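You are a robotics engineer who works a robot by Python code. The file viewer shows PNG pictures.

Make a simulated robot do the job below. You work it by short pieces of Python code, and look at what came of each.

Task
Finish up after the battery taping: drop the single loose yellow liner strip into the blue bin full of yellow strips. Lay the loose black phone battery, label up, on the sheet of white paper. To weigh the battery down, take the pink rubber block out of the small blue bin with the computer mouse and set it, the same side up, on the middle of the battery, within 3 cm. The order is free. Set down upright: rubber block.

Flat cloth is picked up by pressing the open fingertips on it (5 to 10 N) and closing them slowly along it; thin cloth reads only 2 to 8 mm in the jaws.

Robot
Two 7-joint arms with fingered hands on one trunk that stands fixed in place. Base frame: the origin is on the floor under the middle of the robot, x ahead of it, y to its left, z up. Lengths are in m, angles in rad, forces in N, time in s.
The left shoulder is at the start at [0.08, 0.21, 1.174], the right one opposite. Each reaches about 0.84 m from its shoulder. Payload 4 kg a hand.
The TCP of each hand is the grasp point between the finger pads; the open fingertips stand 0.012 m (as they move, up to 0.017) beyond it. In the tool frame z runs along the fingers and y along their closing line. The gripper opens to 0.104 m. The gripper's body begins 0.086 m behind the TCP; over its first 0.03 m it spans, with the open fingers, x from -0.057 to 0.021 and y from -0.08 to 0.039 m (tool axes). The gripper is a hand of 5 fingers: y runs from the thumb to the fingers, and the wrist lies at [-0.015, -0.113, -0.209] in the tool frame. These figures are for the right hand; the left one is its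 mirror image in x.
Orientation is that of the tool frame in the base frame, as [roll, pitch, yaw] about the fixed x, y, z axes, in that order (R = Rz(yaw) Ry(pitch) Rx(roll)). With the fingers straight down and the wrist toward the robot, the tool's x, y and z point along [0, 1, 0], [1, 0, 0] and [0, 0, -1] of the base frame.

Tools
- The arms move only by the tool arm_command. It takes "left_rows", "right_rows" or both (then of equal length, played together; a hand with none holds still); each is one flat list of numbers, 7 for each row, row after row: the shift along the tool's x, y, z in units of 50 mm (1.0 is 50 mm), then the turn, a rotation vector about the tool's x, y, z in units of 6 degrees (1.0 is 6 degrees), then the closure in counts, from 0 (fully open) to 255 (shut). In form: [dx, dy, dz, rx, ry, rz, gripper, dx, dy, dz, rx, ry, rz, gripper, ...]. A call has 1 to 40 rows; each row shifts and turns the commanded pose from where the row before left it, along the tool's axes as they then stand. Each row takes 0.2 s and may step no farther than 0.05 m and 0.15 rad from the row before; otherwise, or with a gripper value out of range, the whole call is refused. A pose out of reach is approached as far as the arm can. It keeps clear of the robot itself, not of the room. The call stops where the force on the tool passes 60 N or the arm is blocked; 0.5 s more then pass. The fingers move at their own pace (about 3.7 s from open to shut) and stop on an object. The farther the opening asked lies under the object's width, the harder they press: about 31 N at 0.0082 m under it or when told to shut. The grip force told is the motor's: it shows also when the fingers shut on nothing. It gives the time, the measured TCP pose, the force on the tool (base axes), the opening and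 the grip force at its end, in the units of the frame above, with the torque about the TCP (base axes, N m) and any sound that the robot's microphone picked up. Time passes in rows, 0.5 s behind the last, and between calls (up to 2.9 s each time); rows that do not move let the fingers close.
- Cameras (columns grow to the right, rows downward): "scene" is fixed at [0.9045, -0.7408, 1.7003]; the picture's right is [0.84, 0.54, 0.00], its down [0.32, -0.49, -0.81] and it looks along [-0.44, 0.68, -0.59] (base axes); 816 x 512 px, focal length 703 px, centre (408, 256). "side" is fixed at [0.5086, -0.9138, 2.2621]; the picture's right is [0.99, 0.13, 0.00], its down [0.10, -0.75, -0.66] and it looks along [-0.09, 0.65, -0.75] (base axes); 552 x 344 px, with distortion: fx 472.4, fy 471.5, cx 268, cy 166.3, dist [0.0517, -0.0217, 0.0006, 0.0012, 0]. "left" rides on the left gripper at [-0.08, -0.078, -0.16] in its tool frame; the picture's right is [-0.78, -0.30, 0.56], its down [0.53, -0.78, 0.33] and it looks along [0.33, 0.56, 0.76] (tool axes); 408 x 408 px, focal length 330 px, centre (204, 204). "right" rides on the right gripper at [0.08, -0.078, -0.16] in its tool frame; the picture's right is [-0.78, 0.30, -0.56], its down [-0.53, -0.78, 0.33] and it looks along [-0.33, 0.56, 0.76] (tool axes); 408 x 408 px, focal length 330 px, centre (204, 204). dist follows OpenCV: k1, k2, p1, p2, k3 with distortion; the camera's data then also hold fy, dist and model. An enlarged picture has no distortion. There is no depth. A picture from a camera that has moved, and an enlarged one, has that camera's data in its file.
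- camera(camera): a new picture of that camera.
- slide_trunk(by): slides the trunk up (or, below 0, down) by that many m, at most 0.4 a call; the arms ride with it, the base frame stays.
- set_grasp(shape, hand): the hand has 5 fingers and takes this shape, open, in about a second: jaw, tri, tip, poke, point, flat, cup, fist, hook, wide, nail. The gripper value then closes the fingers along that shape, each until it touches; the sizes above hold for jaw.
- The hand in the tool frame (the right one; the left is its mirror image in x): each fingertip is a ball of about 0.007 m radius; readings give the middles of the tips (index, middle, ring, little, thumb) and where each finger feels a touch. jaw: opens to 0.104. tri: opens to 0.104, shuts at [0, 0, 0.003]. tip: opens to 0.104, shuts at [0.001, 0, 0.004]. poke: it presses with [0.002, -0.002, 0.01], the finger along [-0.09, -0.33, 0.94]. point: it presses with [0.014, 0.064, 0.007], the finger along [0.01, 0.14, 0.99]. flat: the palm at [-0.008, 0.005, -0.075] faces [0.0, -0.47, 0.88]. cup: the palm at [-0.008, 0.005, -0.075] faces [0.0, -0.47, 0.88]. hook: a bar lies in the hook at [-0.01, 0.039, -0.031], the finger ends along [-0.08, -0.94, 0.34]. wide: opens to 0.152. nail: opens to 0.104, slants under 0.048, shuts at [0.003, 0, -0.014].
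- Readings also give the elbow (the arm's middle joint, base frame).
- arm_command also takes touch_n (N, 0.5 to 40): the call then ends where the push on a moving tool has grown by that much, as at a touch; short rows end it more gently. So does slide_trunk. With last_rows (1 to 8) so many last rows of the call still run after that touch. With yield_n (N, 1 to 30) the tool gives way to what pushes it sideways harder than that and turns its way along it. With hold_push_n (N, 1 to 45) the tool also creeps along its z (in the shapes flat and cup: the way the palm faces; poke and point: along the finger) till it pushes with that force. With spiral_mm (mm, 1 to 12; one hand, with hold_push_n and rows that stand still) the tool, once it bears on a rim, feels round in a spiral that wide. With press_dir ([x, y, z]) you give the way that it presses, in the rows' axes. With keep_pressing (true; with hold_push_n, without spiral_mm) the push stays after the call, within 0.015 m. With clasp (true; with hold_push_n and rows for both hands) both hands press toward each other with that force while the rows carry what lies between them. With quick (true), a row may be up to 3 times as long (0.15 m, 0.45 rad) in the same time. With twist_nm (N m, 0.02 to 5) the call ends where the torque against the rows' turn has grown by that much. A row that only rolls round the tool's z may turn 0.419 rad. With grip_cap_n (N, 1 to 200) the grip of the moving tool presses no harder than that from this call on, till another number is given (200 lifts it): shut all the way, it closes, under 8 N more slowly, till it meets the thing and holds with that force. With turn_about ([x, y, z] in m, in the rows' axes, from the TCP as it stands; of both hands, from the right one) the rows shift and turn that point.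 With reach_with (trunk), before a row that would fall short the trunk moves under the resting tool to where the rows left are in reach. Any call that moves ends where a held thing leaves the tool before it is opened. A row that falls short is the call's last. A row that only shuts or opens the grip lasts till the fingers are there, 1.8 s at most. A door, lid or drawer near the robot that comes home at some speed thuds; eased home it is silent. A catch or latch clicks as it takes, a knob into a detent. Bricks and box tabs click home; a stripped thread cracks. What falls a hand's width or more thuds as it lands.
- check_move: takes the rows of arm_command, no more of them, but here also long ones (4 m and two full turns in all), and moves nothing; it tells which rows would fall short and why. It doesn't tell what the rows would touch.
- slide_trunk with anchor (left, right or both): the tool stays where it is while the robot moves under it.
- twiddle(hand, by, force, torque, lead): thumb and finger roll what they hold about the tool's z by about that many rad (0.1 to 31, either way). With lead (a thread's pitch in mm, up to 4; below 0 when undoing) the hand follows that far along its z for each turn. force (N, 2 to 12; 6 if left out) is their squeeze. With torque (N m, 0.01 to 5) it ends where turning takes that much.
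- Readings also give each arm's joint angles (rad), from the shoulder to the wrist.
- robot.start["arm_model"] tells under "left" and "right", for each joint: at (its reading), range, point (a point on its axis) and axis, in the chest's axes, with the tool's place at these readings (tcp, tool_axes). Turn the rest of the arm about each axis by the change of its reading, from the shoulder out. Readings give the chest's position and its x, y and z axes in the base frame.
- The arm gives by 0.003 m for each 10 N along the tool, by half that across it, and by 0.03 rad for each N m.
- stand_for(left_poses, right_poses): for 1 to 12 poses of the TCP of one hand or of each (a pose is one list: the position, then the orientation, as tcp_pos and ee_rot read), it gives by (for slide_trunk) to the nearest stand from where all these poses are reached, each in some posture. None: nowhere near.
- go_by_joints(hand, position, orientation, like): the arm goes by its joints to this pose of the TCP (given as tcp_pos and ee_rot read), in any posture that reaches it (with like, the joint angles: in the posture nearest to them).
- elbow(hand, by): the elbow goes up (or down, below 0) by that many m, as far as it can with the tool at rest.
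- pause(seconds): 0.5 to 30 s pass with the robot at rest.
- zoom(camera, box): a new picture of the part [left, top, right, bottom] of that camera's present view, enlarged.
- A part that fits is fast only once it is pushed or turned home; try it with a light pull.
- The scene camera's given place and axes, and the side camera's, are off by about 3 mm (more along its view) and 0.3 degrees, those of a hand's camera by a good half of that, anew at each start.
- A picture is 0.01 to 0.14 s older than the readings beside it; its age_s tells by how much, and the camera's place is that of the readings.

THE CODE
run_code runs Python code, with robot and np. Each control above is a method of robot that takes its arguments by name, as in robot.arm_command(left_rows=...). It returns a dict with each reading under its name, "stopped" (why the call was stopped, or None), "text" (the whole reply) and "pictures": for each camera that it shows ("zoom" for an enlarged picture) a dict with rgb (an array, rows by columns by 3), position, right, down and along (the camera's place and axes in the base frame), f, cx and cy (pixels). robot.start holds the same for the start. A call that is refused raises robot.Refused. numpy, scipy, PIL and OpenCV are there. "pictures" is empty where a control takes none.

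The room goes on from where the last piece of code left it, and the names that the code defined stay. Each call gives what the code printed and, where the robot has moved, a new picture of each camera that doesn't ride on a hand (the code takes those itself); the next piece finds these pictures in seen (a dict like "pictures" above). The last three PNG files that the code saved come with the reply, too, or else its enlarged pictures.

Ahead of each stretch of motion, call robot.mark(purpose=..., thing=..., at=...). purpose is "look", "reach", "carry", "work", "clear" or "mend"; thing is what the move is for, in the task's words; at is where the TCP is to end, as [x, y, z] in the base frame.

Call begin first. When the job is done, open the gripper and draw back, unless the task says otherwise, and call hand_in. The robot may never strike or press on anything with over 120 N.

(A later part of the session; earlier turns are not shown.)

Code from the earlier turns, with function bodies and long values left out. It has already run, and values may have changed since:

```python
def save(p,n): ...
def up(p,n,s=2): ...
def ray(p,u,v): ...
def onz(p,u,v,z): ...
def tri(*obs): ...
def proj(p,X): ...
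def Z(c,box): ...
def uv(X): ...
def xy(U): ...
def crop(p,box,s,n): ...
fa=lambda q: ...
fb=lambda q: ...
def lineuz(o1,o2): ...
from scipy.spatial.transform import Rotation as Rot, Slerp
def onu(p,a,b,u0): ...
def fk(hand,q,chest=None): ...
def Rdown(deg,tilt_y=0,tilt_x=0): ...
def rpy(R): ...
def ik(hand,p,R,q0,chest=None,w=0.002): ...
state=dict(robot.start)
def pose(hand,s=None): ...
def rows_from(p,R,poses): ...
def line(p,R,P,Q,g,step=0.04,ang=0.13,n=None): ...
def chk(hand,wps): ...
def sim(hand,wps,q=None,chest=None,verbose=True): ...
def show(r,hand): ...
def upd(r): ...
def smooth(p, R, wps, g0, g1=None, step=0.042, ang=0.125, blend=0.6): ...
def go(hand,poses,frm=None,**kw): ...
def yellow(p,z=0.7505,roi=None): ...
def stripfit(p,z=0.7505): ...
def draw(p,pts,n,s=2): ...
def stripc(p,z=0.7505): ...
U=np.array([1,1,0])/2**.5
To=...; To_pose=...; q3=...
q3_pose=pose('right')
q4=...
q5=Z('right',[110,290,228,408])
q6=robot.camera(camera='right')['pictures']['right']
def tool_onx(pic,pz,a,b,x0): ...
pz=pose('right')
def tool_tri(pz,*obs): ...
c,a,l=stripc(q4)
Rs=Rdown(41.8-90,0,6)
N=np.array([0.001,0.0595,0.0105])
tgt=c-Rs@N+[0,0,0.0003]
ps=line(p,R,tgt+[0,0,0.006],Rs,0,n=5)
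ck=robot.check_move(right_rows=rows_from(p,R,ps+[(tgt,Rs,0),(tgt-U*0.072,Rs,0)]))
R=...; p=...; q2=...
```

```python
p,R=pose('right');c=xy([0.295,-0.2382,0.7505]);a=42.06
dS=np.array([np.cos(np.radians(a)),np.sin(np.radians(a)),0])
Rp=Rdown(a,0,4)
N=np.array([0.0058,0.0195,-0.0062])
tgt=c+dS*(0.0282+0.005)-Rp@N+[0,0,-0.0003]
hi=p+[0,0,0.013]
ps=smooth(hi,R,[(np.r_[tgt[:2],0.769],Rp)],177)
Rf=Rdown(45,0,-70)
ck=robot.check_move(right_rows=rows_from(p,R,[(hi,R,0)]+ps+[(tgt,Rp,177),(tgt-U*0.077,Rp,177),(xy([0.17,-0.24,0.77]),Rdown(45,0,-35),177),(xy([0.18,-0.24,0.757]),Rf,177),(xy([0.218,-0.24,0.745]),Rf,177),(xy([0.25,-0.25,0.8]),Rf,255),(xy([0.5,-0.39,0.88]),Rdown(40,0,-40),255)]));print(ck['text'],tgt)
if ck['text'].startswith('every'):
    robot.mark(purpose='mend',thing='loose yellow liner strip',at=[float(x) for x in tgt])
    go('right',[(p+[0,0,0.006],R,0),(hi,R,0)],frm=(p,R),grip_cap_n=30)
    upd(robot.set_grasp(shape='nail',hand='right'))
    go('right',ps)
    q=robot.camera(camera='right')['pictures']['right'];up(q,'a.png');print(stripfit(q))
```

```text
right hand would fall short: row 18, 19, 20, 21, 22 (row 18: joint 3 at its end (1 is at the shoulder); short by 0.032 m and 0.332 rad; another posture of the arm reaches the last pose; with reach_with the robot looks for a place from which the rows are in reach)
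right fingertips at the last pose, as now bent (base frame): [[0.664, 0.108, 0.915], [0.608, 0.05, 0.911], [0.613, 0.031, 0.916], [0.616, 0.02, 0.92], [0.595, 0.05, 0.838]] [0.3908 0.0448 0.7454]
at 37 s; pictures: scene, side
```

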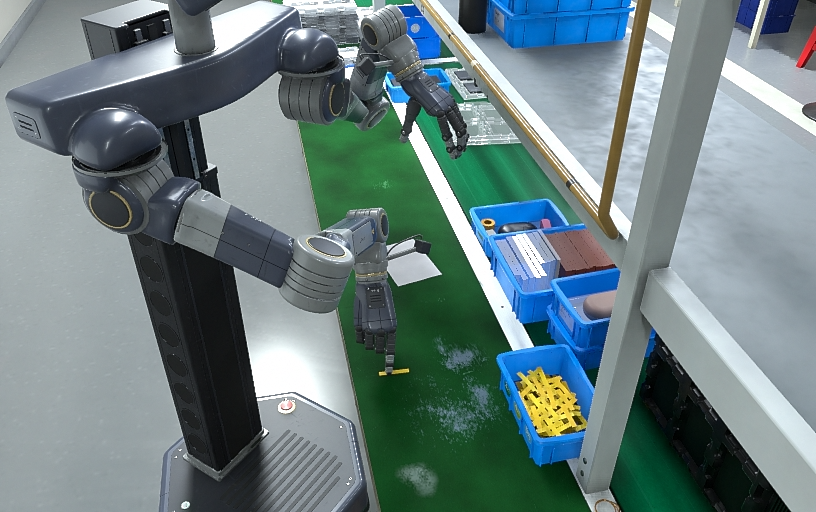

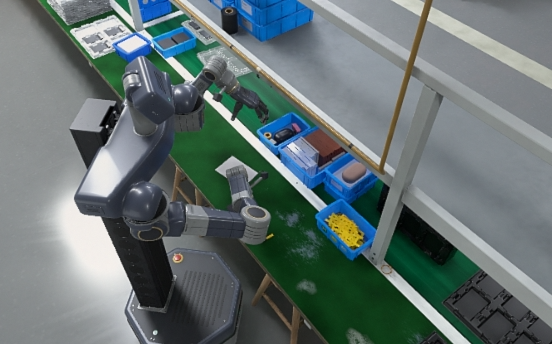

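```python
print(len(ps))
qq=sim('right',[(np.r_[tgt[:2],0.769],Rp),(tgt-U*0.077,Rp)])
for hd in (45,60,75):
  for th in (-60,-70):
    print(hd,th);sim('right',[(xy([0.2,-0.24,0.77]),Rdown((45+hd)/2,0,th/2)),(xy([0.19,-0.24,0.755]),Rdown(hd,0,th)),(xy([0.218,-0.24,0.745]),Rdown(hd,0,th))],q=qq)
    ck=robot.check_move(right_rows=rows_from(p,R,[(hi,R,0)]+ps+[(tgt,Rp,177),(tgt-U*0.077,Rp,177),(xy([0.2,-0.24,0.77]),Rdown((45+hd)/2,0,th/2),177),(xy([0.19,-0.24,0.755]),Rdown(hd,0,th),177),(xy([0.218,-0.24,0.745]),Rdown(hd,0,th),177)]));print(ck['text'].split('\n')[0])
```

```text
14
[ 0.05  1.61 -2.38  1.74  0.56 -0.62  1.7 ] 0.0 elbow uv [ 0.1   -0.435  1.201] wrist uv [ 0.209 -0.255  0.986]
[ 0.24  1.48 -2.45  1.92  0.25 -0.77  1.79] 0.0 elbow uv [ 0.055 -0.467  1.161] wrist uv [ 0.132 -0.255  0.962]
45 -60
[ 1.35  0.91 -2.57  1.98 -0.8  -0.37  1.46] 0.0302 elbow uv [-0.232 -0.406  1.001] wrist uv [ 0.024 -0.277  0.91 ]
[ 1.35  0.67 -2.57  1.36 -2.52 -0.86  3.  ] 0.0809 elbow uv [-0.206 -0.366  0.948] wrist uv [ 0.022 -0.311  0.76 ]
[ 1.34  0.6  -2.57  1.28 -2.53 -0.9   3.  ] 0.0573 elbow uv [-0.196 -0.354  0.935] wrist uv [ 0.028 -0.297  0.742]
right hand would fall short: row 18, 19, 20 (row 18: joint 3 at its end (1 is at the shoulder); short by 0.013 m and 0.192 rad; another posture of the arm reaches the last pose; with reach_with the robot looks for a place from which the rows are in reach)
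45 -70
[ 1.44  0.88 -2.57  1.92 -1.16 -0.25  1.75] 0.0411 elbow uv [-0.246 -0.389  0.994] wrist uv [ 0.02  -0.289  0.896]
[ 1.24  0.48 -2.57  0.97 -2.54 -1.35  3.  ] 0.0701 elbow uv [-0.167 -0.337  0.915] wrist uv [ 0.014 -0.289  0.679]
[ 1.25  0.47 -2.57  1.   -2.53 -1.29  3.  ] 0.0454 elbow uv [-0.167 -0.334  0.913] wrist uv [ 0.02  -0.28   0.684]
right hand would fall short: row 18, 19, 20 (row 18: joint 3 at its end (1 is at the shoulder); short by 0.017 m and 0.279 rad; another posture of the arm reaches the last pose; with reach_with the robot looks for a place from which the rows are in reach)
60 -60
[ 1.51  0.89 -2.57  1.95 -0.74 -0.11  1.27] 0.0153 elbow uv [-0.259 -0.38   0.997] wrist uv [ 0.013 -0.295  0.901]
[ 1.87  0.61 -2.57  1.36 -0.3   0.98  0.54] 0.0214 elbow uv [-0.259 -0.282  0.937] wrist uv [-0.025 -0.341  0.759]
[ 1.73  0.58 -2.57  1.32 -0.14  0.92  0.41] 0.0092 elbow uv [-0.241 -0.299  0.931] wrist uv [-0.002 -0.326  0.75 ]
right hand would fall short: row 18, 19, 20 (row 18: joint 3 at its end (1 is at the shoulder); short by 0.01 m and 0.14 rad; another posture of the arm reaches the last pose; with reach_with the robot looks for a place from which the rows are in reach)
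60 -70
[ 1.61  0.84 -2.57  1.88  0.    0.07  0.46] 0.024 elbow uv [-0.271 -0.355  0.986] wrist uv [ 0.008 -0.306  0.885]
[ 1.87  0.51 -2.57  1.16 -0.22  1.24  0.43] 0.0151 elbow uv [-0.237 -0.27   0.919] wrist uv [-0.025 -0.332  0.715]
[ 1.72  0.49 -2.57  1.13 -0.07  1.18  0.32] 0.0017 elbow uv [-0.221 -0.288  0.916] wrist uv [-0.004 -0.317  0.709]
right hand would fall short: row 18, 19, 20 (row 18: joint 3 at its end (1 is at the shoulder); short by 0.014 m and 0.227 rad; another posture of the arm reaches the last pose; with reach_with the robot looks for a place from which the rows are in reach)
75 -60
[ 1.56  0.88 -2.55  1.91 -1.09  0.07  1.55] 0.0001 elbow uv [-0.268 -0.369  0.996] wrist uv [ 0.008 -0.307  0.894]
[ 1.82  0.55 -2.4   1.31 -0.6   1.16  0.78] 0.0 elbow uv [-0.243 -0.28   0.925] wrist uv [-0.009 -0.372  0.761]
[ 1.72  0.47 -2.31  1.23 -0.63  1.15  0.8 ] 0.0 elbow uv [-0.218 -0.279  0.911] wrist uv [ 0.019 -0.372  0.751]
every row is in reach
75 -70
[ 1.69  0.83 -2.57  1.85 -0.7   0.22  1.08] 0.0045 elbow uv [-0.279 -0.339  0.982] wrist uv [ 0.001 -0.314  0.878]
[ 1.7   0.49 -2.35  1.1  -0.43  1.36  0.64] 0.0 elbow uv [-0.22  -0.287  0.914] wrist uv [-0.006 -0.371  0.72 ]
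[ 1.57  0.41 -2.21  1.02 -0.46  1.36  0.65] 0.0 elbow uv [-0.193 -0.285  0.902] wrist uv [ 0.022 -0.371  0.71 ]
right hand would fall short: row 18, 19 (row 18: joint 3 at its end (1 is at the shoulder); short by 0.007 m and 0.105 rad; another posture of the arm reaches the last pose; with reach_with the robot looks for a place from which the rows are in reach)
at 37 s; pictures: scene, side
```

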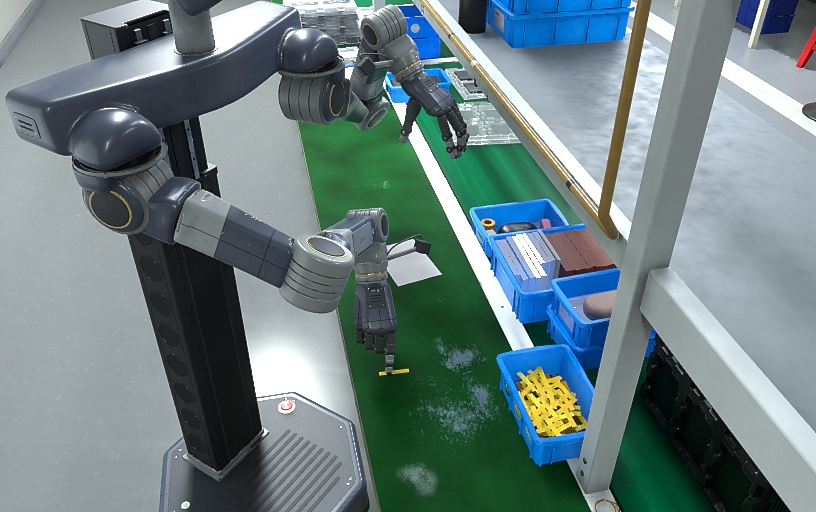

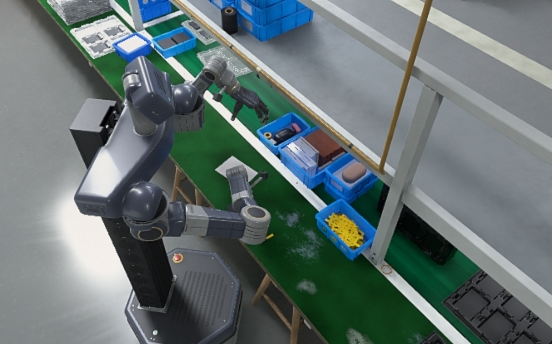

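```python
def Ry(d): return Rot.from_euler('y',d,degrees=True).as_matrix()
for yw in (30,35,40):
  for th in (-68,-75):
    Rf=Rdown(45,0,th)@Ry(yw)
    Rm=Slerp([0,1],Rot.from_matrix([Rp,Rf]))(0.55).as_matrix()
    w=[(xy([0.225,-0.24,0.79]),Rm),(xy([0.178,-0.24,0.755]),Rf),(xy([0.204,-0.24,0.752]),Rf),(xy([0.215,-0.24,0.79]),Rf),(xy([0.5,-0.39,0.88]),Rdown(45,0,-35))]
    print(yw,th,uv(Rf[:,2]));sim('right',w,q=qq)
    ck=robot.check_move(right_rows=rows_from(p,R,[(hi,R,0)]+ps+[(tgt,Rp,177),(tgt-U*0.077,Rp,177)]+[(a_,b_,0) for a_,b_ in w]));print(ck['text'].split('\n')[0])
```

```text
30 -68 [ 0.803   0.5    -0.3244]
[ 1.68  0.76 -2.48  1.85 -1.01  0.26  1.6 ] 0.0 elbow uv [-0.268 -0.33   0.966] wrist uv [ 0.022 -0.32   0.887]
[ 1.82  0.5  -2.45  1.12 -0.38  1.35  0.77] 0.0 elbow uv [-0.232 -0.273  0.917] wrist uv [-0.026 -0.358  0.715]
[ 1.75  0.43 -2.37  1.08 -0.42  1.32  0.79] 0.0 elbow uv [-0.212 -0.271  0.906] wrist uv [ 0.    -0.358  0.712]
[ 1.78  0.49 -2.4   1.26 -0.4   1.2   0.85] 0.0 elbow uv [-0.226 -0.277  0.915] wrist uv [ 0.011 -0.358  0.75 ]
[ 0.37  1.21 -1.78  1.23 -0.22 -0.15  1.56] 0.0 elbow uv [ 0.006 -0.47   1.072] wrist uv [ 0.287 -0.405  0.986]
every row is in reach
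30 -75 [ 0.8365  0.5    -0.2241]
[ 1.21  1.02 -2.57  1.81 -2.11 -0.41  2.96] 0.0001 elbow uv [-0.209 -0.441  1.032] wrist uv [ 0.017 -0.321  0.874]
[ 0.77  0.61 -2.57  0.95 -2.39 -1.52  3.  ] 0.1108 elbow uv [-0.098 -0.389  0.936] wrist uv [ 0.04  -0.301  0.684]
[ 0.73  0.65 -2.57  1.01 -2.32 -1.45  3.  ] 0.096 elbow uv [-0.091 -0.398  0.944] wrist uv [ 0.049 -0.299  0.696]
[ 0.78  0.77 -2.57  1.23 -2.28 -1.33  3.  ] 0.0848 elbow uv [-0.1   -0.425  0.97 ] wrist uv [ 0.058 -0.307  0.743]
[ 0.22  1.51 -2.23  1.23 -0.89 -0.36  2.73] 0.0 elbow uv [ 0.056 -0.467  1.168] wrist uv [ 0.287 -0.405  0.986]
every row is in reach
35 -68 [ 0.7595  0.5736 -0.3069]
[ 1.6   0.78 -2.44  1.83 -0.88  0.29  1.53] 0.0 elbow uv [-0.262 -0.347  0.971] wrist uv [ 0.026 -0.331  0.885]
[ 1.79  0.44 -2.33  1.06 -0.5   1.43  0.89] 0.0 elbow uv [-0.217 -0.268  0.908] wrist uv [-0.015 -0.372  0.711]
[ 1.69  0.38 -2.23  1.01 -0.54  1.41  0.91] 0.0 elbow uv [-0.196 -0.267  0.899] wrist uv [ 0.011 -0.372  0.708]
[ 1.74  0.43 -2.29  1.2  -0.52  1.3   0.98] 0.0 elbow uv [-0.212 -0.272  0.906] wrist uv [ 0.022 -0.372  0.746]
[ 0.36  1.24 -1.82  1.23 -0.36 -0.16  1.74] 0.0 elbow uv [ 0.01  -0.472  1.081] wrist uv [ 0.287 -0.405  0.986]
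every row is in reach
35 -75 [ 0.7912  0.5736 -0.212 ]
[ 1.75  0.71 -2.47  1.79 -0.91  0.42  1.44] 0.0 elbow uv [-0.268 -0.311  0.955] wrist uv [ 0.021 -0.332  0.872]
[ 1.69  0.37 -2.23  0.92 -0.49  1.59  0.8 ] 0.0 elbow uv [-0.195 -0.266  0.898] wrist uv [-0.009 -0.372  0.688]
[ 1.55  0.32 -2.08  0.87 -0.52  1.57  0.81] 0.0 elbow uv [-0.174 -0.266  0.891] wrist uv [ 0.017 -0.372  0.685]
[ 1.65  0.38 -2.2   1.07 -0.48  1.44  0.87] 0.0 elbow uv [-0.193 -0.271  0.899] wrist uv [ 0.028 -0.372  0.723]
[ 0.37  1.22 -1.8   1.23 -0.28 -0.16  1.63] 0.0 elbow uv [ 0.008 -0.471  1.076] wrist uv [ 0.287 -0.405  0.986]
every row is in reach
40 -68 [ 0.7103  0.6428 -0.287 ]
[ 1.54  0.8  -2.4   1.8  -0.81  0.34  1.51] 0.0 elbow uv [-0.255 -0.359  0.975] wrist uv [ 0.03  -0.341  0.883]
[ 1.66  0.42 -2.21  0.99 -0.53  1.5   0.95] 0.0 elbow uv [-0.203 -0.278  0.904] wrist uv [-0.004 -0.386  0.706]
[ 1.52  0.37 -2.08  0.94 -0.55  1.48  0.96] 0.0 elbow uv [-0.182 -0.279  0.897] wrist uv [ 0.022 -0.386  0.703]
[ 1.6   0.42 -2.16  1.13 -0.53  1.37  1.04] 0.0 elbow uv [-0.198 -0.284  0.904] wrist uv [ 0.033 -0.386  0.741]
[ 0.36  1.24 -1.82  1.23 -0.35 -0.16  1.73] 0.0 elbow uv [ 0.009 -0.472  1.08 ] wrist uv [ 0.287 -0.405  0.986]
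every row is in reach
40 -75 [ 0.7399  0.6428 -0.1983]
[ 1.66  0.74 -2.42  1.76 -0.81  0.45  1.42] 0.0 elbow uv [-0.261 -0.33   0.961] wrist uv [ 0.025 -0.342  0.871]
[ 1.55  0.34 -2.06  0.85 -0.56  1.66  0.87] 0.0 elbow uv [-0.179 -0.271  0.894] wrist uv [ 0.003 -0.386  0.684]
[ 1.35  0.31 -1.89  0.8  -0.54  1.64  0.86] 0.0 elbow uv [-0.159 -0.277  0.89 ] wrist uv [ 0.029 -0.386  0.681]
[ 1.5   0.36 -2.05  1.01 -0.51  1.51  0.94] 0.0 elbow uv [-0.179 -0.28   0.896] wrist uv [ 0.04  -0.386  0.719]
[ 0.36  1.23 -1.81  1.23 -0.29 -0.16  1.65] 0.0 elbow uv [ 0.008 -0.471  1.077] wrist uv [ 0.287 -0.405  0.986]
every row is in reach
at 37 s; pictures: scene, side
```

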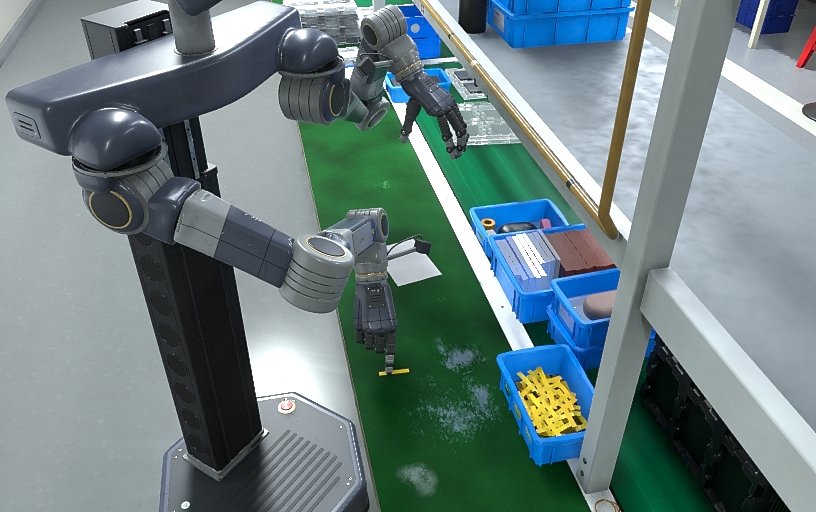

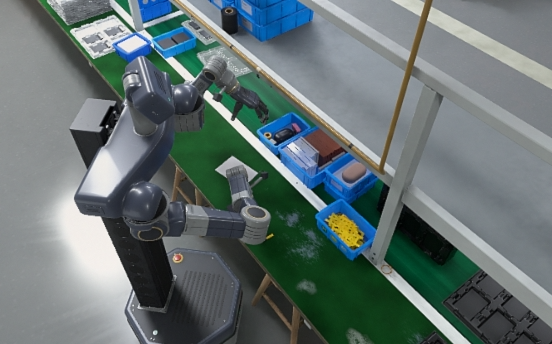

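```python
robot.mark(purpose='mend',thing='loose yellow liner strip',at=[float(x) for x in tgt])
go('right',[(p+[0,0,0.006],R,0),(hi,R,0)],frm=(p,R),grip_cap_n=30)
upd(robot.set_grasp(shape='nail',hand='right'))
go('right',ps)
q=robot.camera(camera='right')['pictures']['right'];up(q,'a.png');print(stripfit(q))
```

```text
stopped: None
time: 37.6
right_tcp_pos: [0.3268, 0.0761, 0.7746]
right_ee_rot: [-3.035, 0.0, 0.729]
right_force: [0.0, -0.1, -0.6]
right_ft_torque: [0.02, 0.0, -0.04]
right_opening: 0.1001
right_gripper_force: 0.1
right_shape: tip
right_fingertips: [[0.0008, 0.0548, 0.0036], [-0.0077, -0.0041, -0.0466], [-0.0245, -0.0076, -0.0559], [-0.036, -0.0082, -0.062], [-0.0003, -0.0584, 0.0028]]
right_joint angles: [-0.332, 1.265, -1.885, 1.449, 1.072, -1.731, 2.737]
right_elbow: [0.3573, -0.1322, 1.0896]
right joints allow a turn about the tool's z of: [0.524, -6.283]
trunk travel left (down, up): [-0.549, 0.291]
chest position: [0.0018, 0.002, 1.1729]
chest axes: [[1.0, 0.0, -0.0016], [0.0, 1.0, -0.0016], [0.0016, 0.0016, 1.0]]
stopped: None
time: 41.8
right_tcp_pos: [0.3908, 0.0452, 0.7666]
right_ee_rot: [-3.073, -0.01, 2.304]
right_force: [-0.1, 0.7, 0.6]
right_ft_torque: [0.02, 0.02, 0.0]
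right_opening: 0.0313
right_gripper_force: 0.0
right_shape: nail
right_fingertips: [[0.0026, 0.0227, -0.0144], [-0.0093, -0.0045, -0.0466], [-0.0251, -0.0077, -0.0558], [-0.0377, -0.008, -0.0611], [0.0012, -0.0241, -0.0154]]
right_joint angles: [0.138, 1.515, -2.276, 1.738, 0.578, -0.686, 1.536]
right_elbow: [0.373, -0.269, 1.1697]
right joints allow a turn about the tool's z of: [2.443, -0.524]
trunk travel left (down, up): [-0.549, 0.291]
chest position: [0.002, 0.0014, 1.1722]
chest axes: [[1.0, 0.0, -0.0018], [0.0, 1.0, -0.0011], [0.0018, 0.0011, 1.0]]
[575.92 100.08 462.5   79.58  10.7 ]
at 42 s; pictures: scene, side, a.png
```

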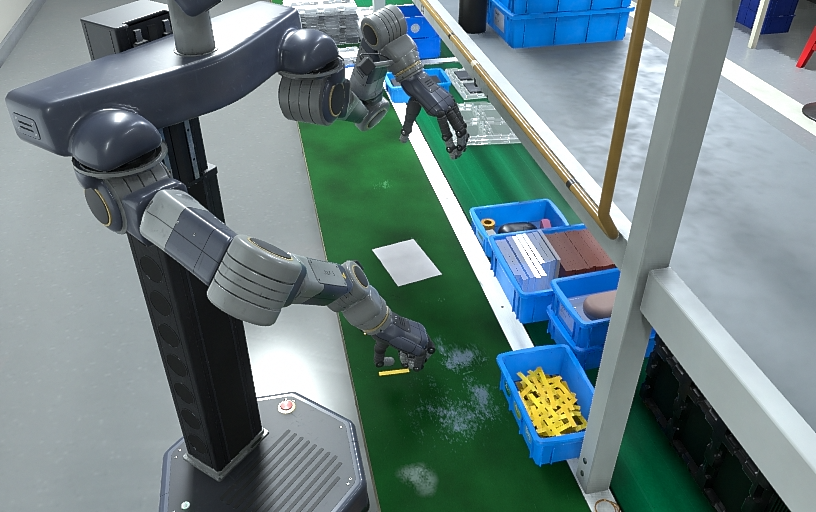

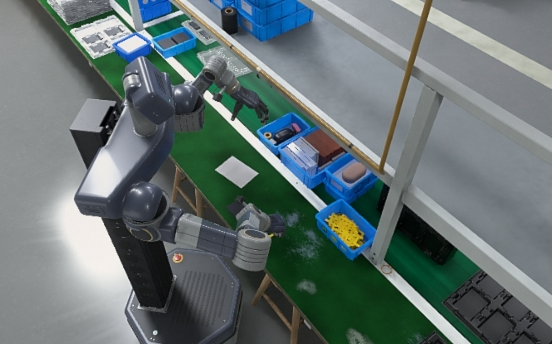

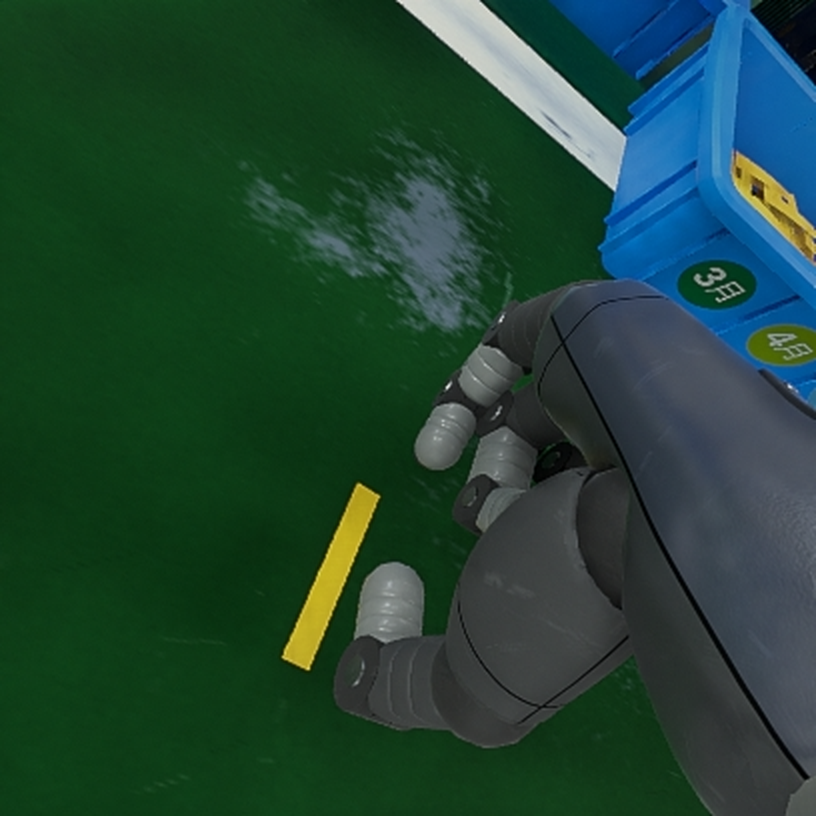

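```python
BOX=[120,195,270,345]
def meas(n=None):
    q=Z('right',BOX);c,a,l=stripc(q);p,R=pose('right')
    d=np.array([np.cos(np.radians(a)),np.sin(np.radians(a)),0]);e=c+d*0.0282
    print('centre uv',uv(c),'ang',a,'len',l,'far end in tool',R.T@(e-p))
    if n: up(q,n)
    return c,a,d,e
c,a,d,e=meas()
p,R=pose('right')
tgt=e+d*0.004-R@N+[0,0,-0.0005]
robot.mark(purpose='work',thing='loose yellow liner strip',at=[float(x) for x in tgt-d*0.076])
go('right',[(tgt+[0,0,0.011],R,177),(tgt+[0,0,0.003],R,177)]+[(tgt+[0,0,0.001],R,177)]*4,frm=(p,R),hold_push_n=2,grip_cap_n=5)
c,a,d,e=meas('a.png')
```

```text
centre uv [ 0.296  -0.2386  0.7505] ang 42.05 len 56.37 far end in tool [0.005  0.0167 0.015 ]
stopped: None
time: 43.4
right_tcp_pos: [0.3902, 0.0445, 0.7447]
right_ee_rot: [-3.075, -0.007, 2.301]
right_force: [0.7, -0.9, 3.0]
right_mean force: [0.8, 0.44, 1.84]
right_ft_torque: [0.05, -0.03, -0.01]
right_opening: 0.032
right_gripper_force: 0.1
right_shape: nail
right_fingertips: [[0.0026, 0.0227, -0.0144], [-0.0093, -0.0045, -0.0466], [-0.0251, -0.0077, -0.0558], [-0.0377, -0.008, -0.0611], [0.0012, -0.0241, -0.0154]]
right_touch: [[0.0049, 0.0208, -0.0073], -, -, -, -]
right_joint angles: [0.141, 1.436, -2.288, 1.689, 0.511, -0.686, 1.539]
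right_elbow: [0.3715, -0.2687, 1.1456]
right joints allow a turn about the tool's z of: [2.618, -0.524]
trunk travel left (down, up): [-0.549, 0.291]
chest position: [0.002, 0.0014, 1.1722]
chest axes: [[1.0, 0.0, -0.0018], [0.0, 1.0, -0.0011], [0.0018, 0.0011, 1.0]]
centre uv [ 0.2956 -0.2371  0.7505] ang 42.16 len 56.32 far end in tool [ 0.0069  0.0156 -0.0068]
at 43 s; pictures: scene, side, a.png
```

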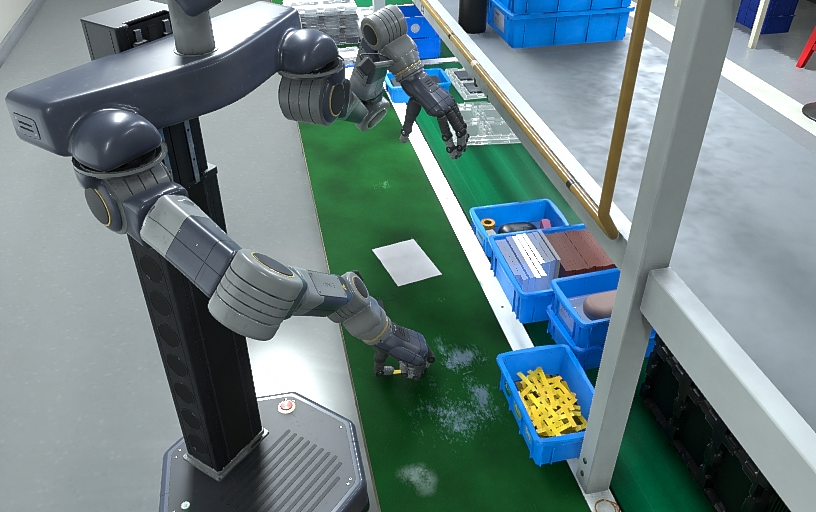

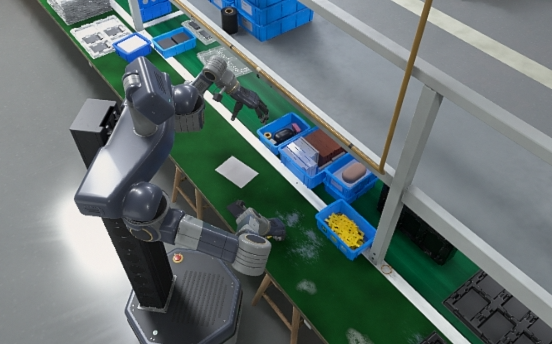

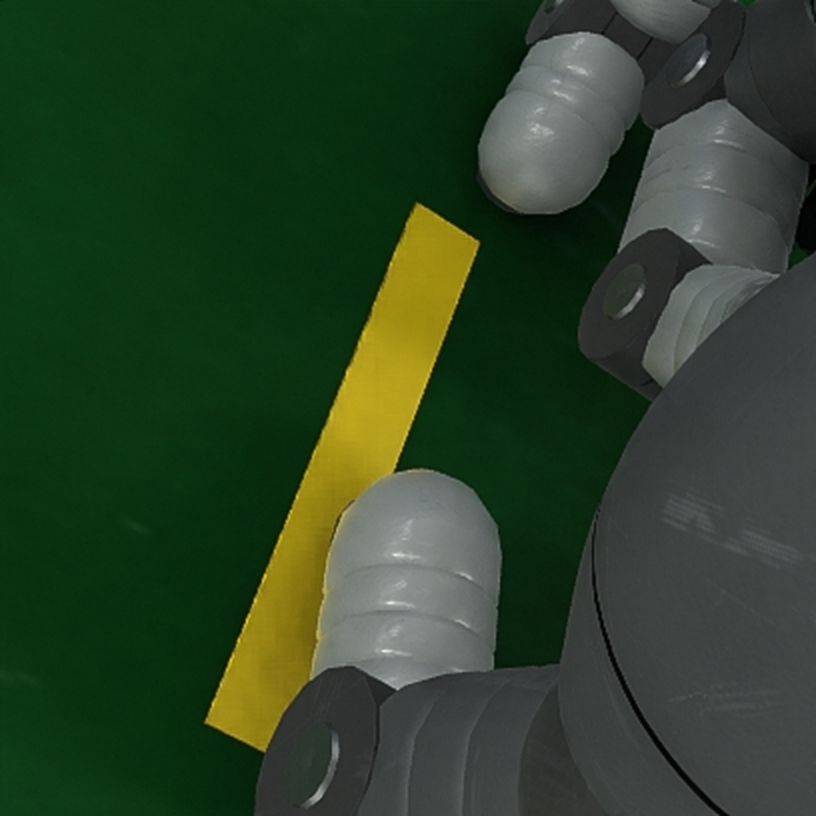

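```python
p,R=pose('right')
p1=p+R[:,0]*0.0027
go('right',[(p1-d*s,R,177) for s in (0.002,0.007,0.013,0.019,0.023)],frm=(p,R),hold_push_n=2)
c,a,d,e=meas('a.png')
```

```text
stopped: None
time: 44.8
right_tcp_pos: [0.3708, 0.0319, 0.7465]
right_ee_rot: [-3.075, -0.007, 2.301]
right_force: [0.3, 0.4, 0.4]
right_ft_torque: [0.02, 0.0, 0.03]
right_opening: 0.0314
right_gripper_force: 0.0
right_shape: nail
right_fingertips: [[0.0012, 0.0235, -0.0125], [-0.0093, -0.0045, -0.0466], [-0.0251, -0.0077, -0.0558], [-0.0377, -0.008, -0.0611], [0.0012, -0.0241, -0.0154]]
right_touch: [[0.0052, 0.0194, -0.0062], -, -, -, -]
right_joint angles: [0.195, 1.415, -2.295, 1.768, 0.442, -0.737, 1.564]
right_elbow: [0.3679, -0.2821, 1.1397]
right joints allow a turn about the tool's z of: [2.443, -0.698]
trunk travel left (down, up): [-0.549, 0.291]
chest position: [0.0011, 0.0009, 1.1735]
chest axes: [[1.0, 0.0, -0.0017], [0.0, 1.0, -0.001], [0.0017, 0.001, 1.0]]
centre uv [ 0.2763 -0.2353  0.7505] ang 39.87 len 55.95 far end in tool [ 0.0029  0.0192 -0.0053]
at 45 s; pictures: scene, side, a.png
```

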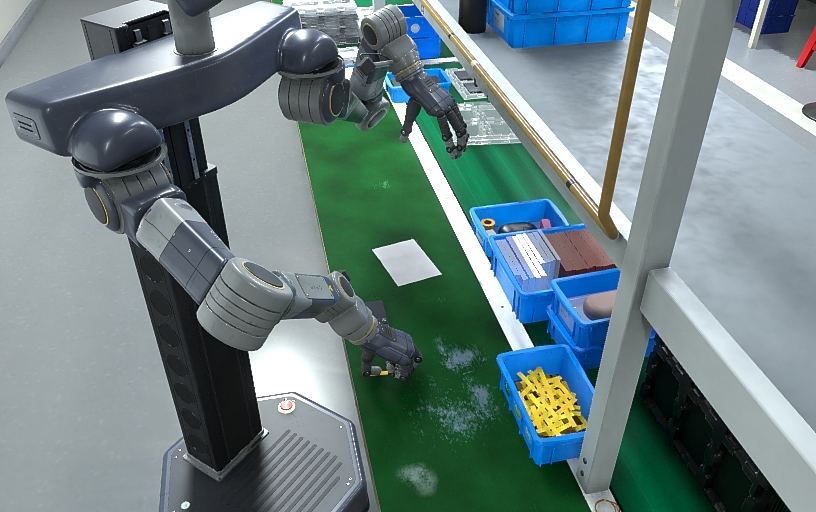

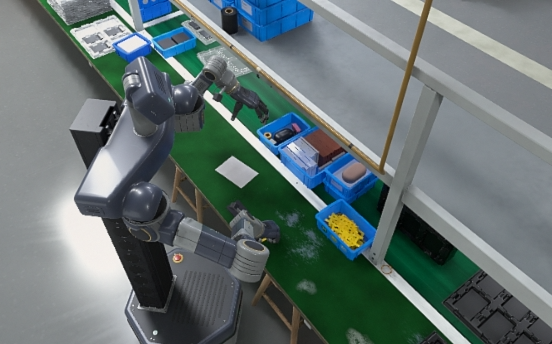

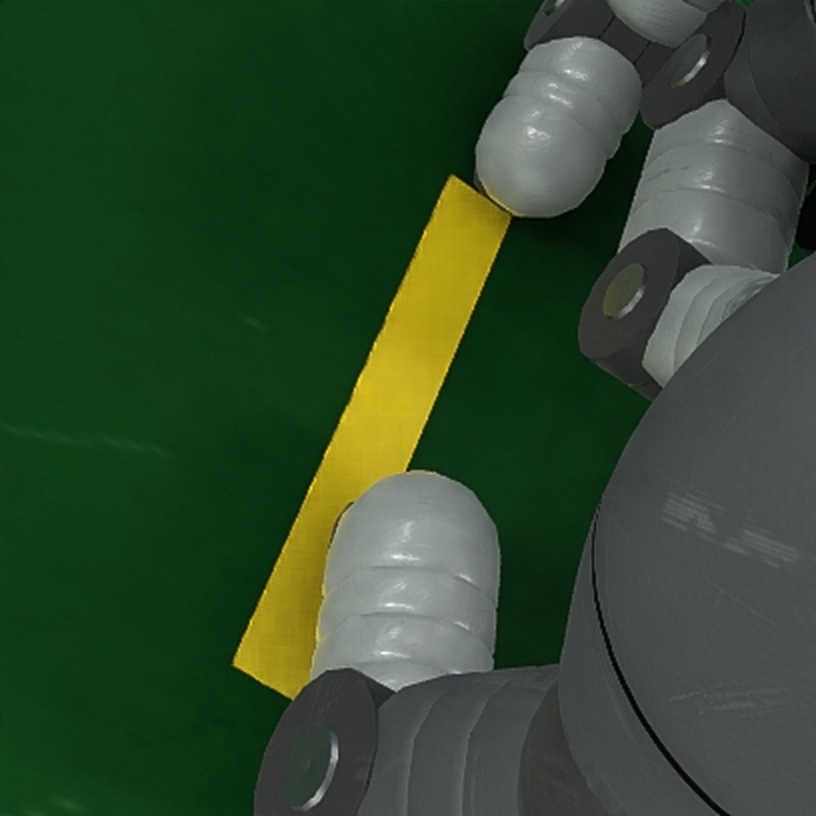

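```python
def dirv(deg): return np.array([np.cos(np.radians(deg)),np.sin(np.radians(deg)),0])
for k in range(2):
    if abs(a-42)>10 or uv(c)[0]<0.245: break
    p,R=pose('right');phi=a-4-np.clip(0.8*(43-a),-6,6);L=min(0.023,uv(c)[0]-0.231)
    r=upd(robot.arm_command(right_rows=rows_from(p,R,[(p-dirv(phi)*L*s,R,177) for s in (0.17,0.48,0.79,1.0)]),hold_push_n=2.5));print(r['stopped'],r['right_tcp_pos'],r['right_force'],r.get('right_touch'))
    c,a,d,e=meas('ab'[k]+'.png')
q=robot.camera(camera='right')['pictures']['right'];up(q,'c.png')
```

```text
None [0.352, 0.0174, 0.7431] [-0.9, 0.5, 1.1] [[0.0046, 0.0205, -0.0067], None, None, None, None]
centre uv [ 0.2532 -0.2327  0.7505] ang 39.34 len 55.89 far end in tool [ 0.0023  0.0194 -0.0087]
None [0.3329, 0.0063, 0.7452] [1.3, 1.0, 2.0] [[0.0065, 0.0205, -0.0065], None, None, None, None]
centre uv [ 0.2332 -0.2331  0.7505] ang 42.02 len 32.41 far end in tool [-0.0024  0.0212 -0.0068]
at 47 s; pictures: scene, side, a.png, b.png, c.png
```

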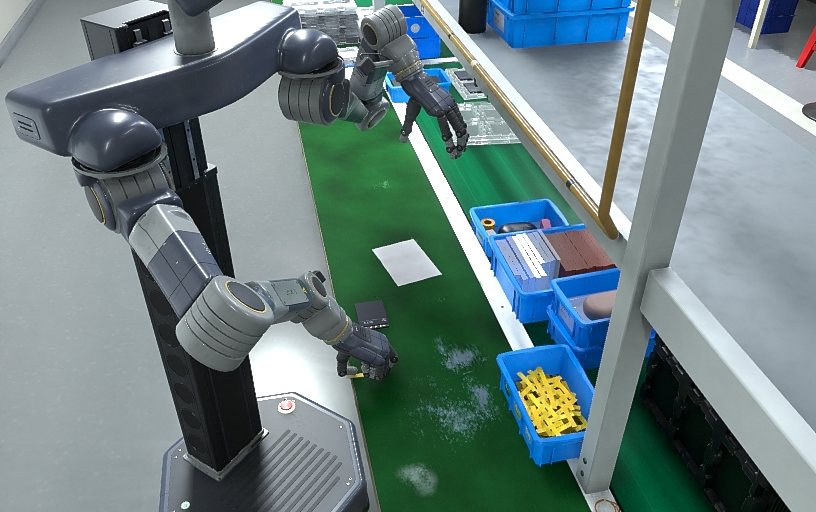

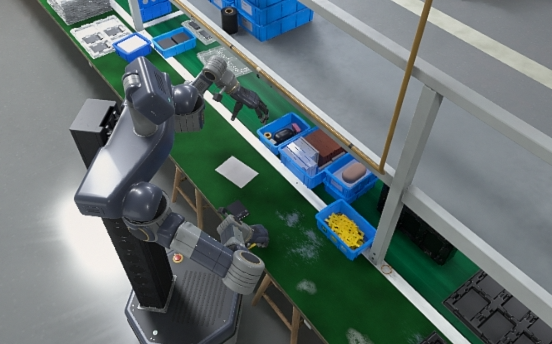

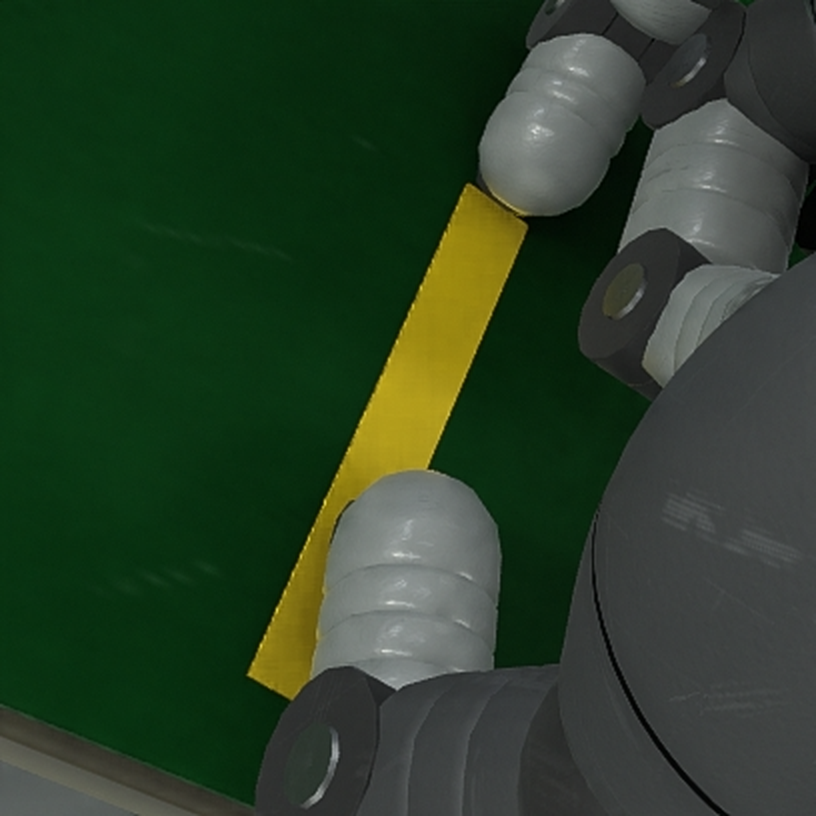

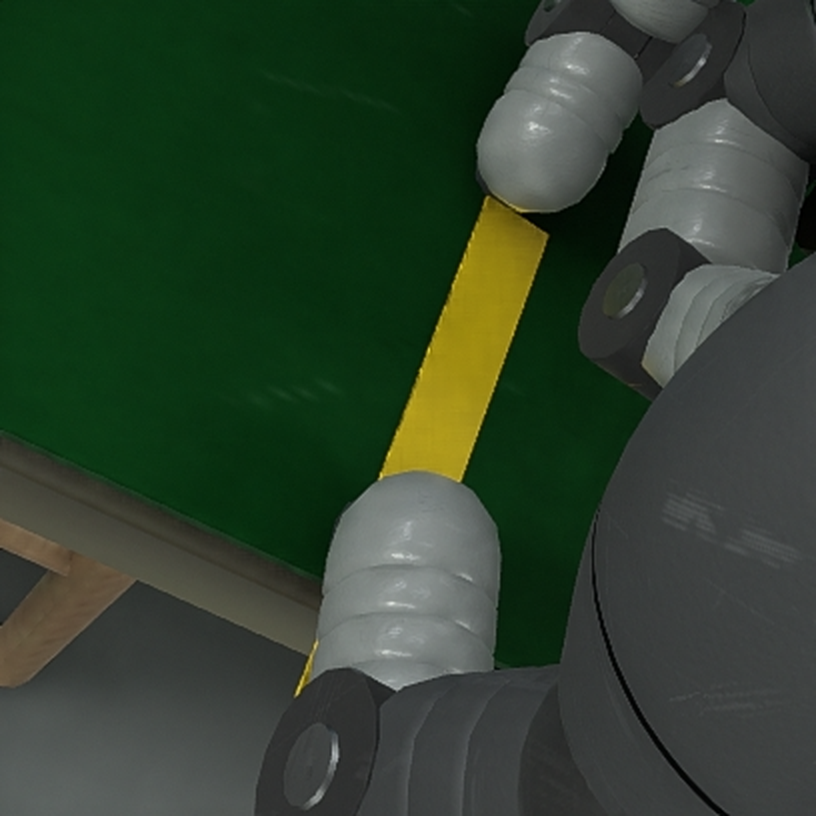

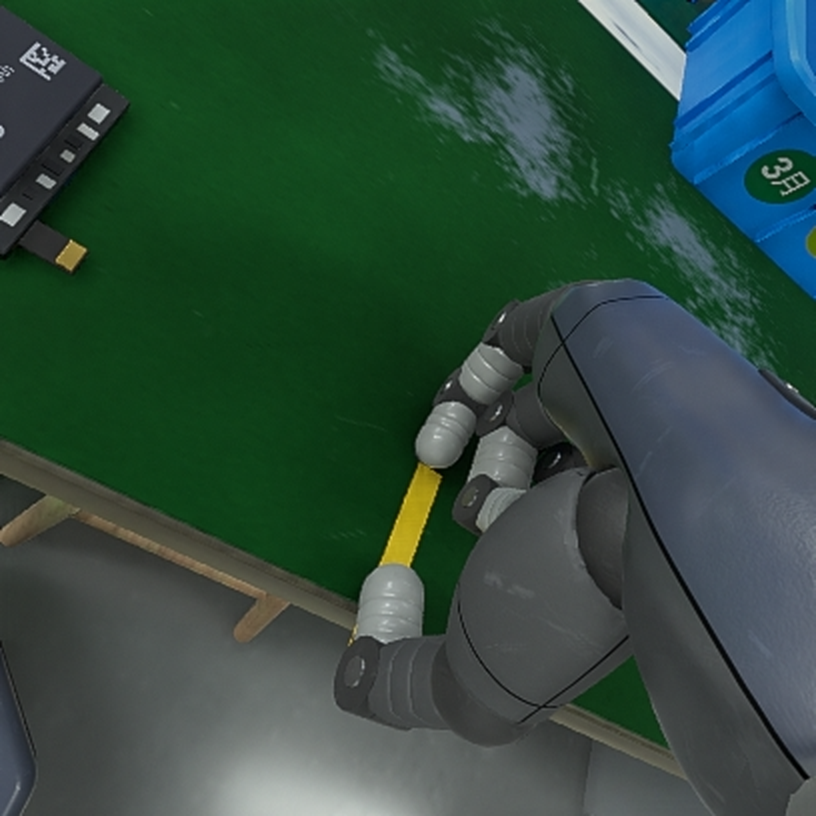

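```python
q=Z('right',BOX);p,R=pose('right')
e=(onz(q,487/2,195/2,0.7505)+onz(q,549/2,235/2,0.7505))/2
ed=[uv(onz(q,x/2,y/2,0.75)) for x,y in [(0,429),(322,578),(497,662)]];print('end',uv(e),R.T@(e-p),'edge',ed)
print('lower edge',onu(q,0,519/2,ed[0][0]-0.001),onu(q,310/2,655/2,ed[0][0]-0.001),onu(q,0,458/2,ed[0][0]-0.001))
on=uv(e)[0]-ed[1][0];print('on table',on)
L=on-0.0365;print(L)
if 0<L<0.013:
    p1=p-R[:,0]*0.002
    r=upd(robot.arm_command(right_rows=rows_from(p,R,[(p1-dirv(44)*L*s,R,177) for s in (0.1,0.45,0.8,1.0)]),hold_push_n=2));print(r['stopped'],r['right_tcp_pos'],r['right_force'],r.get('right_touch'))
    c,a,d,e=meas('a.png');qe=Z('right',BOX)
    s=Z('scene',[320,350,400,400]);save(s,'b.png')
```

```text
end [ 0.2623 -0.2346  0.7505] [-0.0024  0.0222 -0.0068] edge [array([ 0.2174, -0.191 ,  0.75  ]), array([ 0.2175, -0.2262,  0.75  ]), array([ 0.2173, -0.2478,  0.75  ])]
lower edge [ 0.2164 -0.2031  0.7186] [ 0.2164 -0.2423  0.7197] [ 0.2164 -0.1937  0.7441]
on table 0.04478301880445015
0.008283018804450155
None [0.3291, -0.0015, 0.745] [0.8, 1.4, 0.0] [[0.0052, 0.0196, -0.0057], None, None, None, None]
centre uv [ 0.2252 -0.2314  0.7505] ang 42.22 len 56.23 far end in tool [ 0.0022  0.0212 -0.0069]
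at 49 s; pictures: scene, side, a.png, b.png
```

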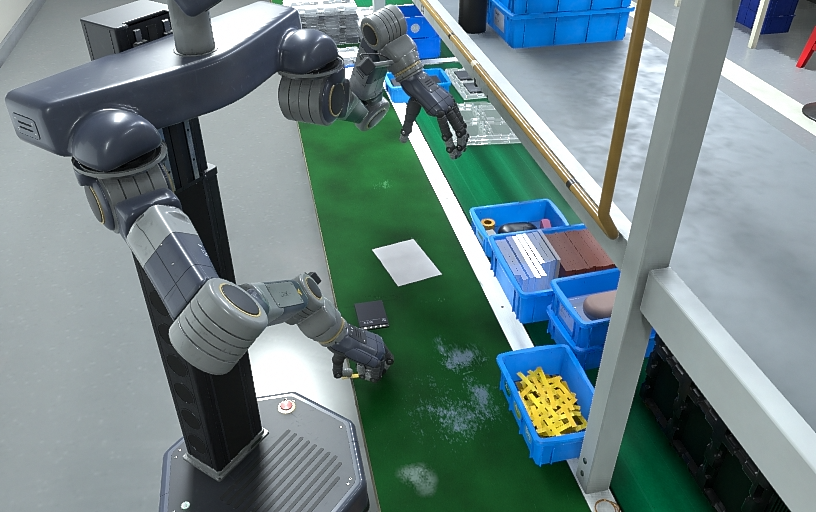

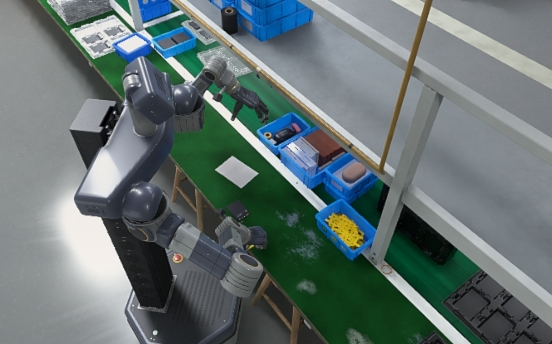

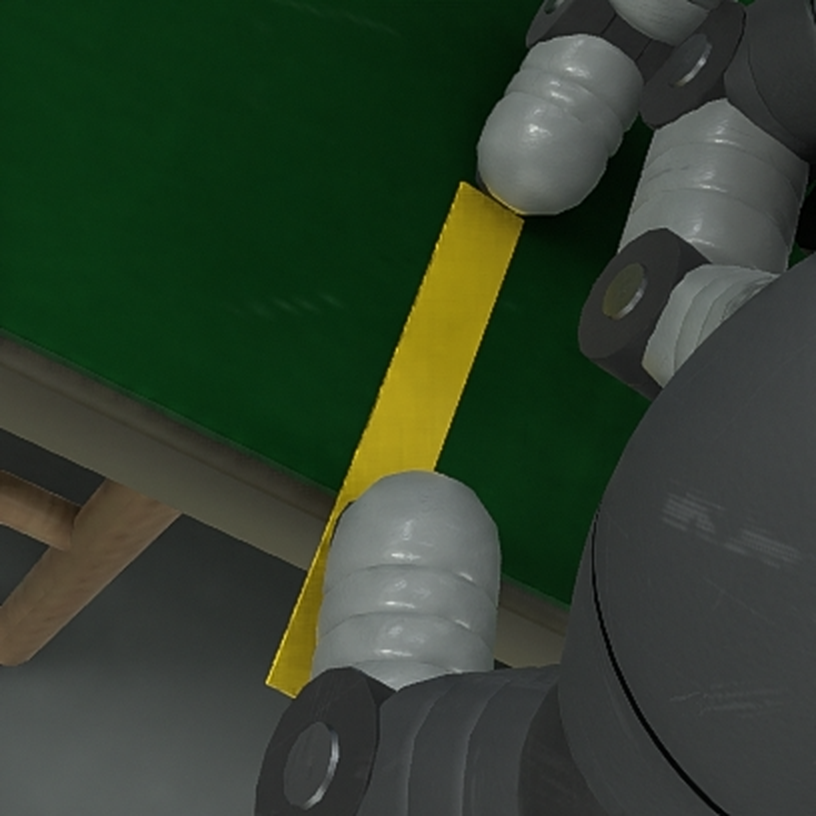

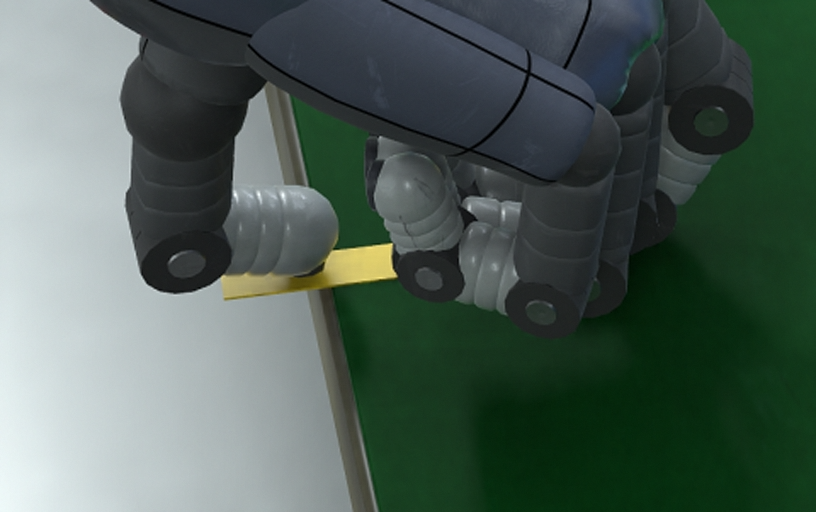

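```python
def tipballs(o,hand='right'):
    yi=o/2+0.007;yt=-(o/2+0.008);yip=np.interp(o,[0,0.025,0.071,0.104],[-0.021,-0.032,-0.05,-0.049])
    B=[((0,yt,0.003),0.0088,'thumb'),((0,(yt+yip)/2,-0.006),0.009,'thumb mid'),((0,yip,-0.015),0.0115,'thumb IP'),((0,(yip-0.033)/2,-0.03),0.011,'thumb prox'),((0,-0.033,-0.047),0.014,'thumb MP'),((0,-0.04,-0.075),0.017,'thumb base'),
       ((0.001,yi,0.004),0.0085,'index'),((0.003,yi+0.004,-0.014),0.01,'index DIP'),((0.007,max(0.034,yi+0.003),-0.037),0.011,'index PIP'),((0.011,0.028,-0.07),0.013,'index MCP'),
       ((-0.01,0.033,-0.029),0.011,'mid PIP'),((-0.009,0.019,-0.028),0.009,'mid'),((-0.009,0.006,-0.0275),0.01,'mid DIP'),((-0.028,0.028,-0.035),0.011,'ring PIP'),((-0.026,0.001,-0.037),0.01,'ring DIP'),((-0.047,0.018,-0.046),0.0105,'little PIP'),((-0.041,-0.003,-0.045),0.01,'little DIP'),((-0.047,0.015,-0.075),0.013,'little MCP')]
    return [(np.array(b)*([1,1,1] if hand=='right' else [-1,1,1]),r_,n) for b,r_,n in B]
def boxd(X,lo,hi):
    d=np.maximum(np.array(lo)-X,X-np.array(hi));return np.linalg.norm(np.maximum(d,0))+min(d.max(),0)
def clear(P,Q,o,boxes,hand='right'):
    return [min((round(boxd(uv(P+Q@b),lo,hi)-r_,4),n) for b,r_,n in tipballs(o,hand)) for lo,hi in boxes]
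BX=[([0.2155,-2,0.718],[1,2,0.75]),([0.197,-0.236,0.75],[0.254,-0.226,0.751])]
p,R=pose('right')
Rf=Rdown(43,0,-72)@Ry(33)
pin=xy([0.2085,-0.2307,0.752])-Rf@np.array([0.0005,0,0.0035])
print('pinch',uv(pin),clear(pin,Rf,0.0,BX),clear(pin,Rf,0.028,BX))
hi=p+[0,0,0.033]-U*0.004
Rm=Slerp([0,1],Rot.from_matrix([R,Rf]))(0.5).as_matrix()@Ry(4)
pre=pin-U*0.02
ps=smooth(hi,R,[(xy([0.196,-0.234,0.778]),Rm),(pre,Rf)],186)
for k,(P,Q,g) in enumerate(ps): print(uv(P),clear(P,Q,max(0.028,0.104-0.0056*(k+2)),BX))
ck=robot.check_move(right_rows=rows_from(p,R,[(hi,R,0)]+ps+[(pin,Rf,186),(pin+[0,0,0.04],Rf,186)]));print(ck['text'])
```

```text
pinch [ 0.2059 -0.2329  0.7528] [(np.float64(0.0008), 'thumb'), (np.float64(-0.0032), 'thumb')] [(np.float64(0.0052), 'thumb'), (np.float64(0.0101), 'thumb')]
[ 0.225  -0.2338  0.778 ] [(np.float64(0.0148), 'index'), (np.float64(0.0245), 'index')]
[ 0.2197 -0.2338  0.778 ] [(np.float64(0.0203), 'index'), (np.float64(0.0238), 'index')]
[ 0.2144 -0.2339  0.778 ] [(np.float64(0.0254), 'index'), (np.float64(0.0242), 'thumb')]
[ 0.2092 -0.2339  0.778 ] [(np.float64(0.0298), 'index'), (np.float64(0.0235), 'thumb')]
[ 0.2039 -0.2339  0.778 ] [(np.float64(0.0335), 'index'), (np.float64(0.0232), 'thumb')]
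[ 0.1987 -0.234   0.7779] [(np.float64(0.0364), 'index'), (np.float64(0.023), 'thumb')]
[ 0.1951 -0.2339  0.7757] [(np.float64(0.0366), 'index'), (np.float64(0.0212), 'thumb')]
[ 0.1933 -0.2337  0.7712] [(np.float64(0.0338), 'index'), (np.float64(0.0184), 'thumb')]
[ 0.1915 -0.2335  0.7667] [(np.float64(0.0303), 'index'), (np.float64(0.0167), 'thumb')]
[ 0.1897 -0.2333  0.7623] [(np.float64(0.0269), 'index'), (np.float64(0.0161), 'thumb')]
[ 0.1879 -0.2331  0.7578] [(np.float64(0.0241), 'index'), (np.float64(0.0162), 'thumb')]
[ 0.1865 -0.233   0.7544] [(np.float64(0.0222), 'index'), (np.float64(0.0151), 'index')]
[ 0.1859 -0.2329  0.7528] [(np.float64(0.0214), 'index'), (np.float64(0.0125), 'index')]
every row is in reach
right fingertips at the last pose, as now bent (base frame): [[0.31, -0.026, 0.818], [0.308, -0.066, 0.799], [0.32, -0.078, 0.795], [0.33, -0.087, 0.794], [0.3, -0.038, 0.773]]
at 49 s; pictures: scene, side
```

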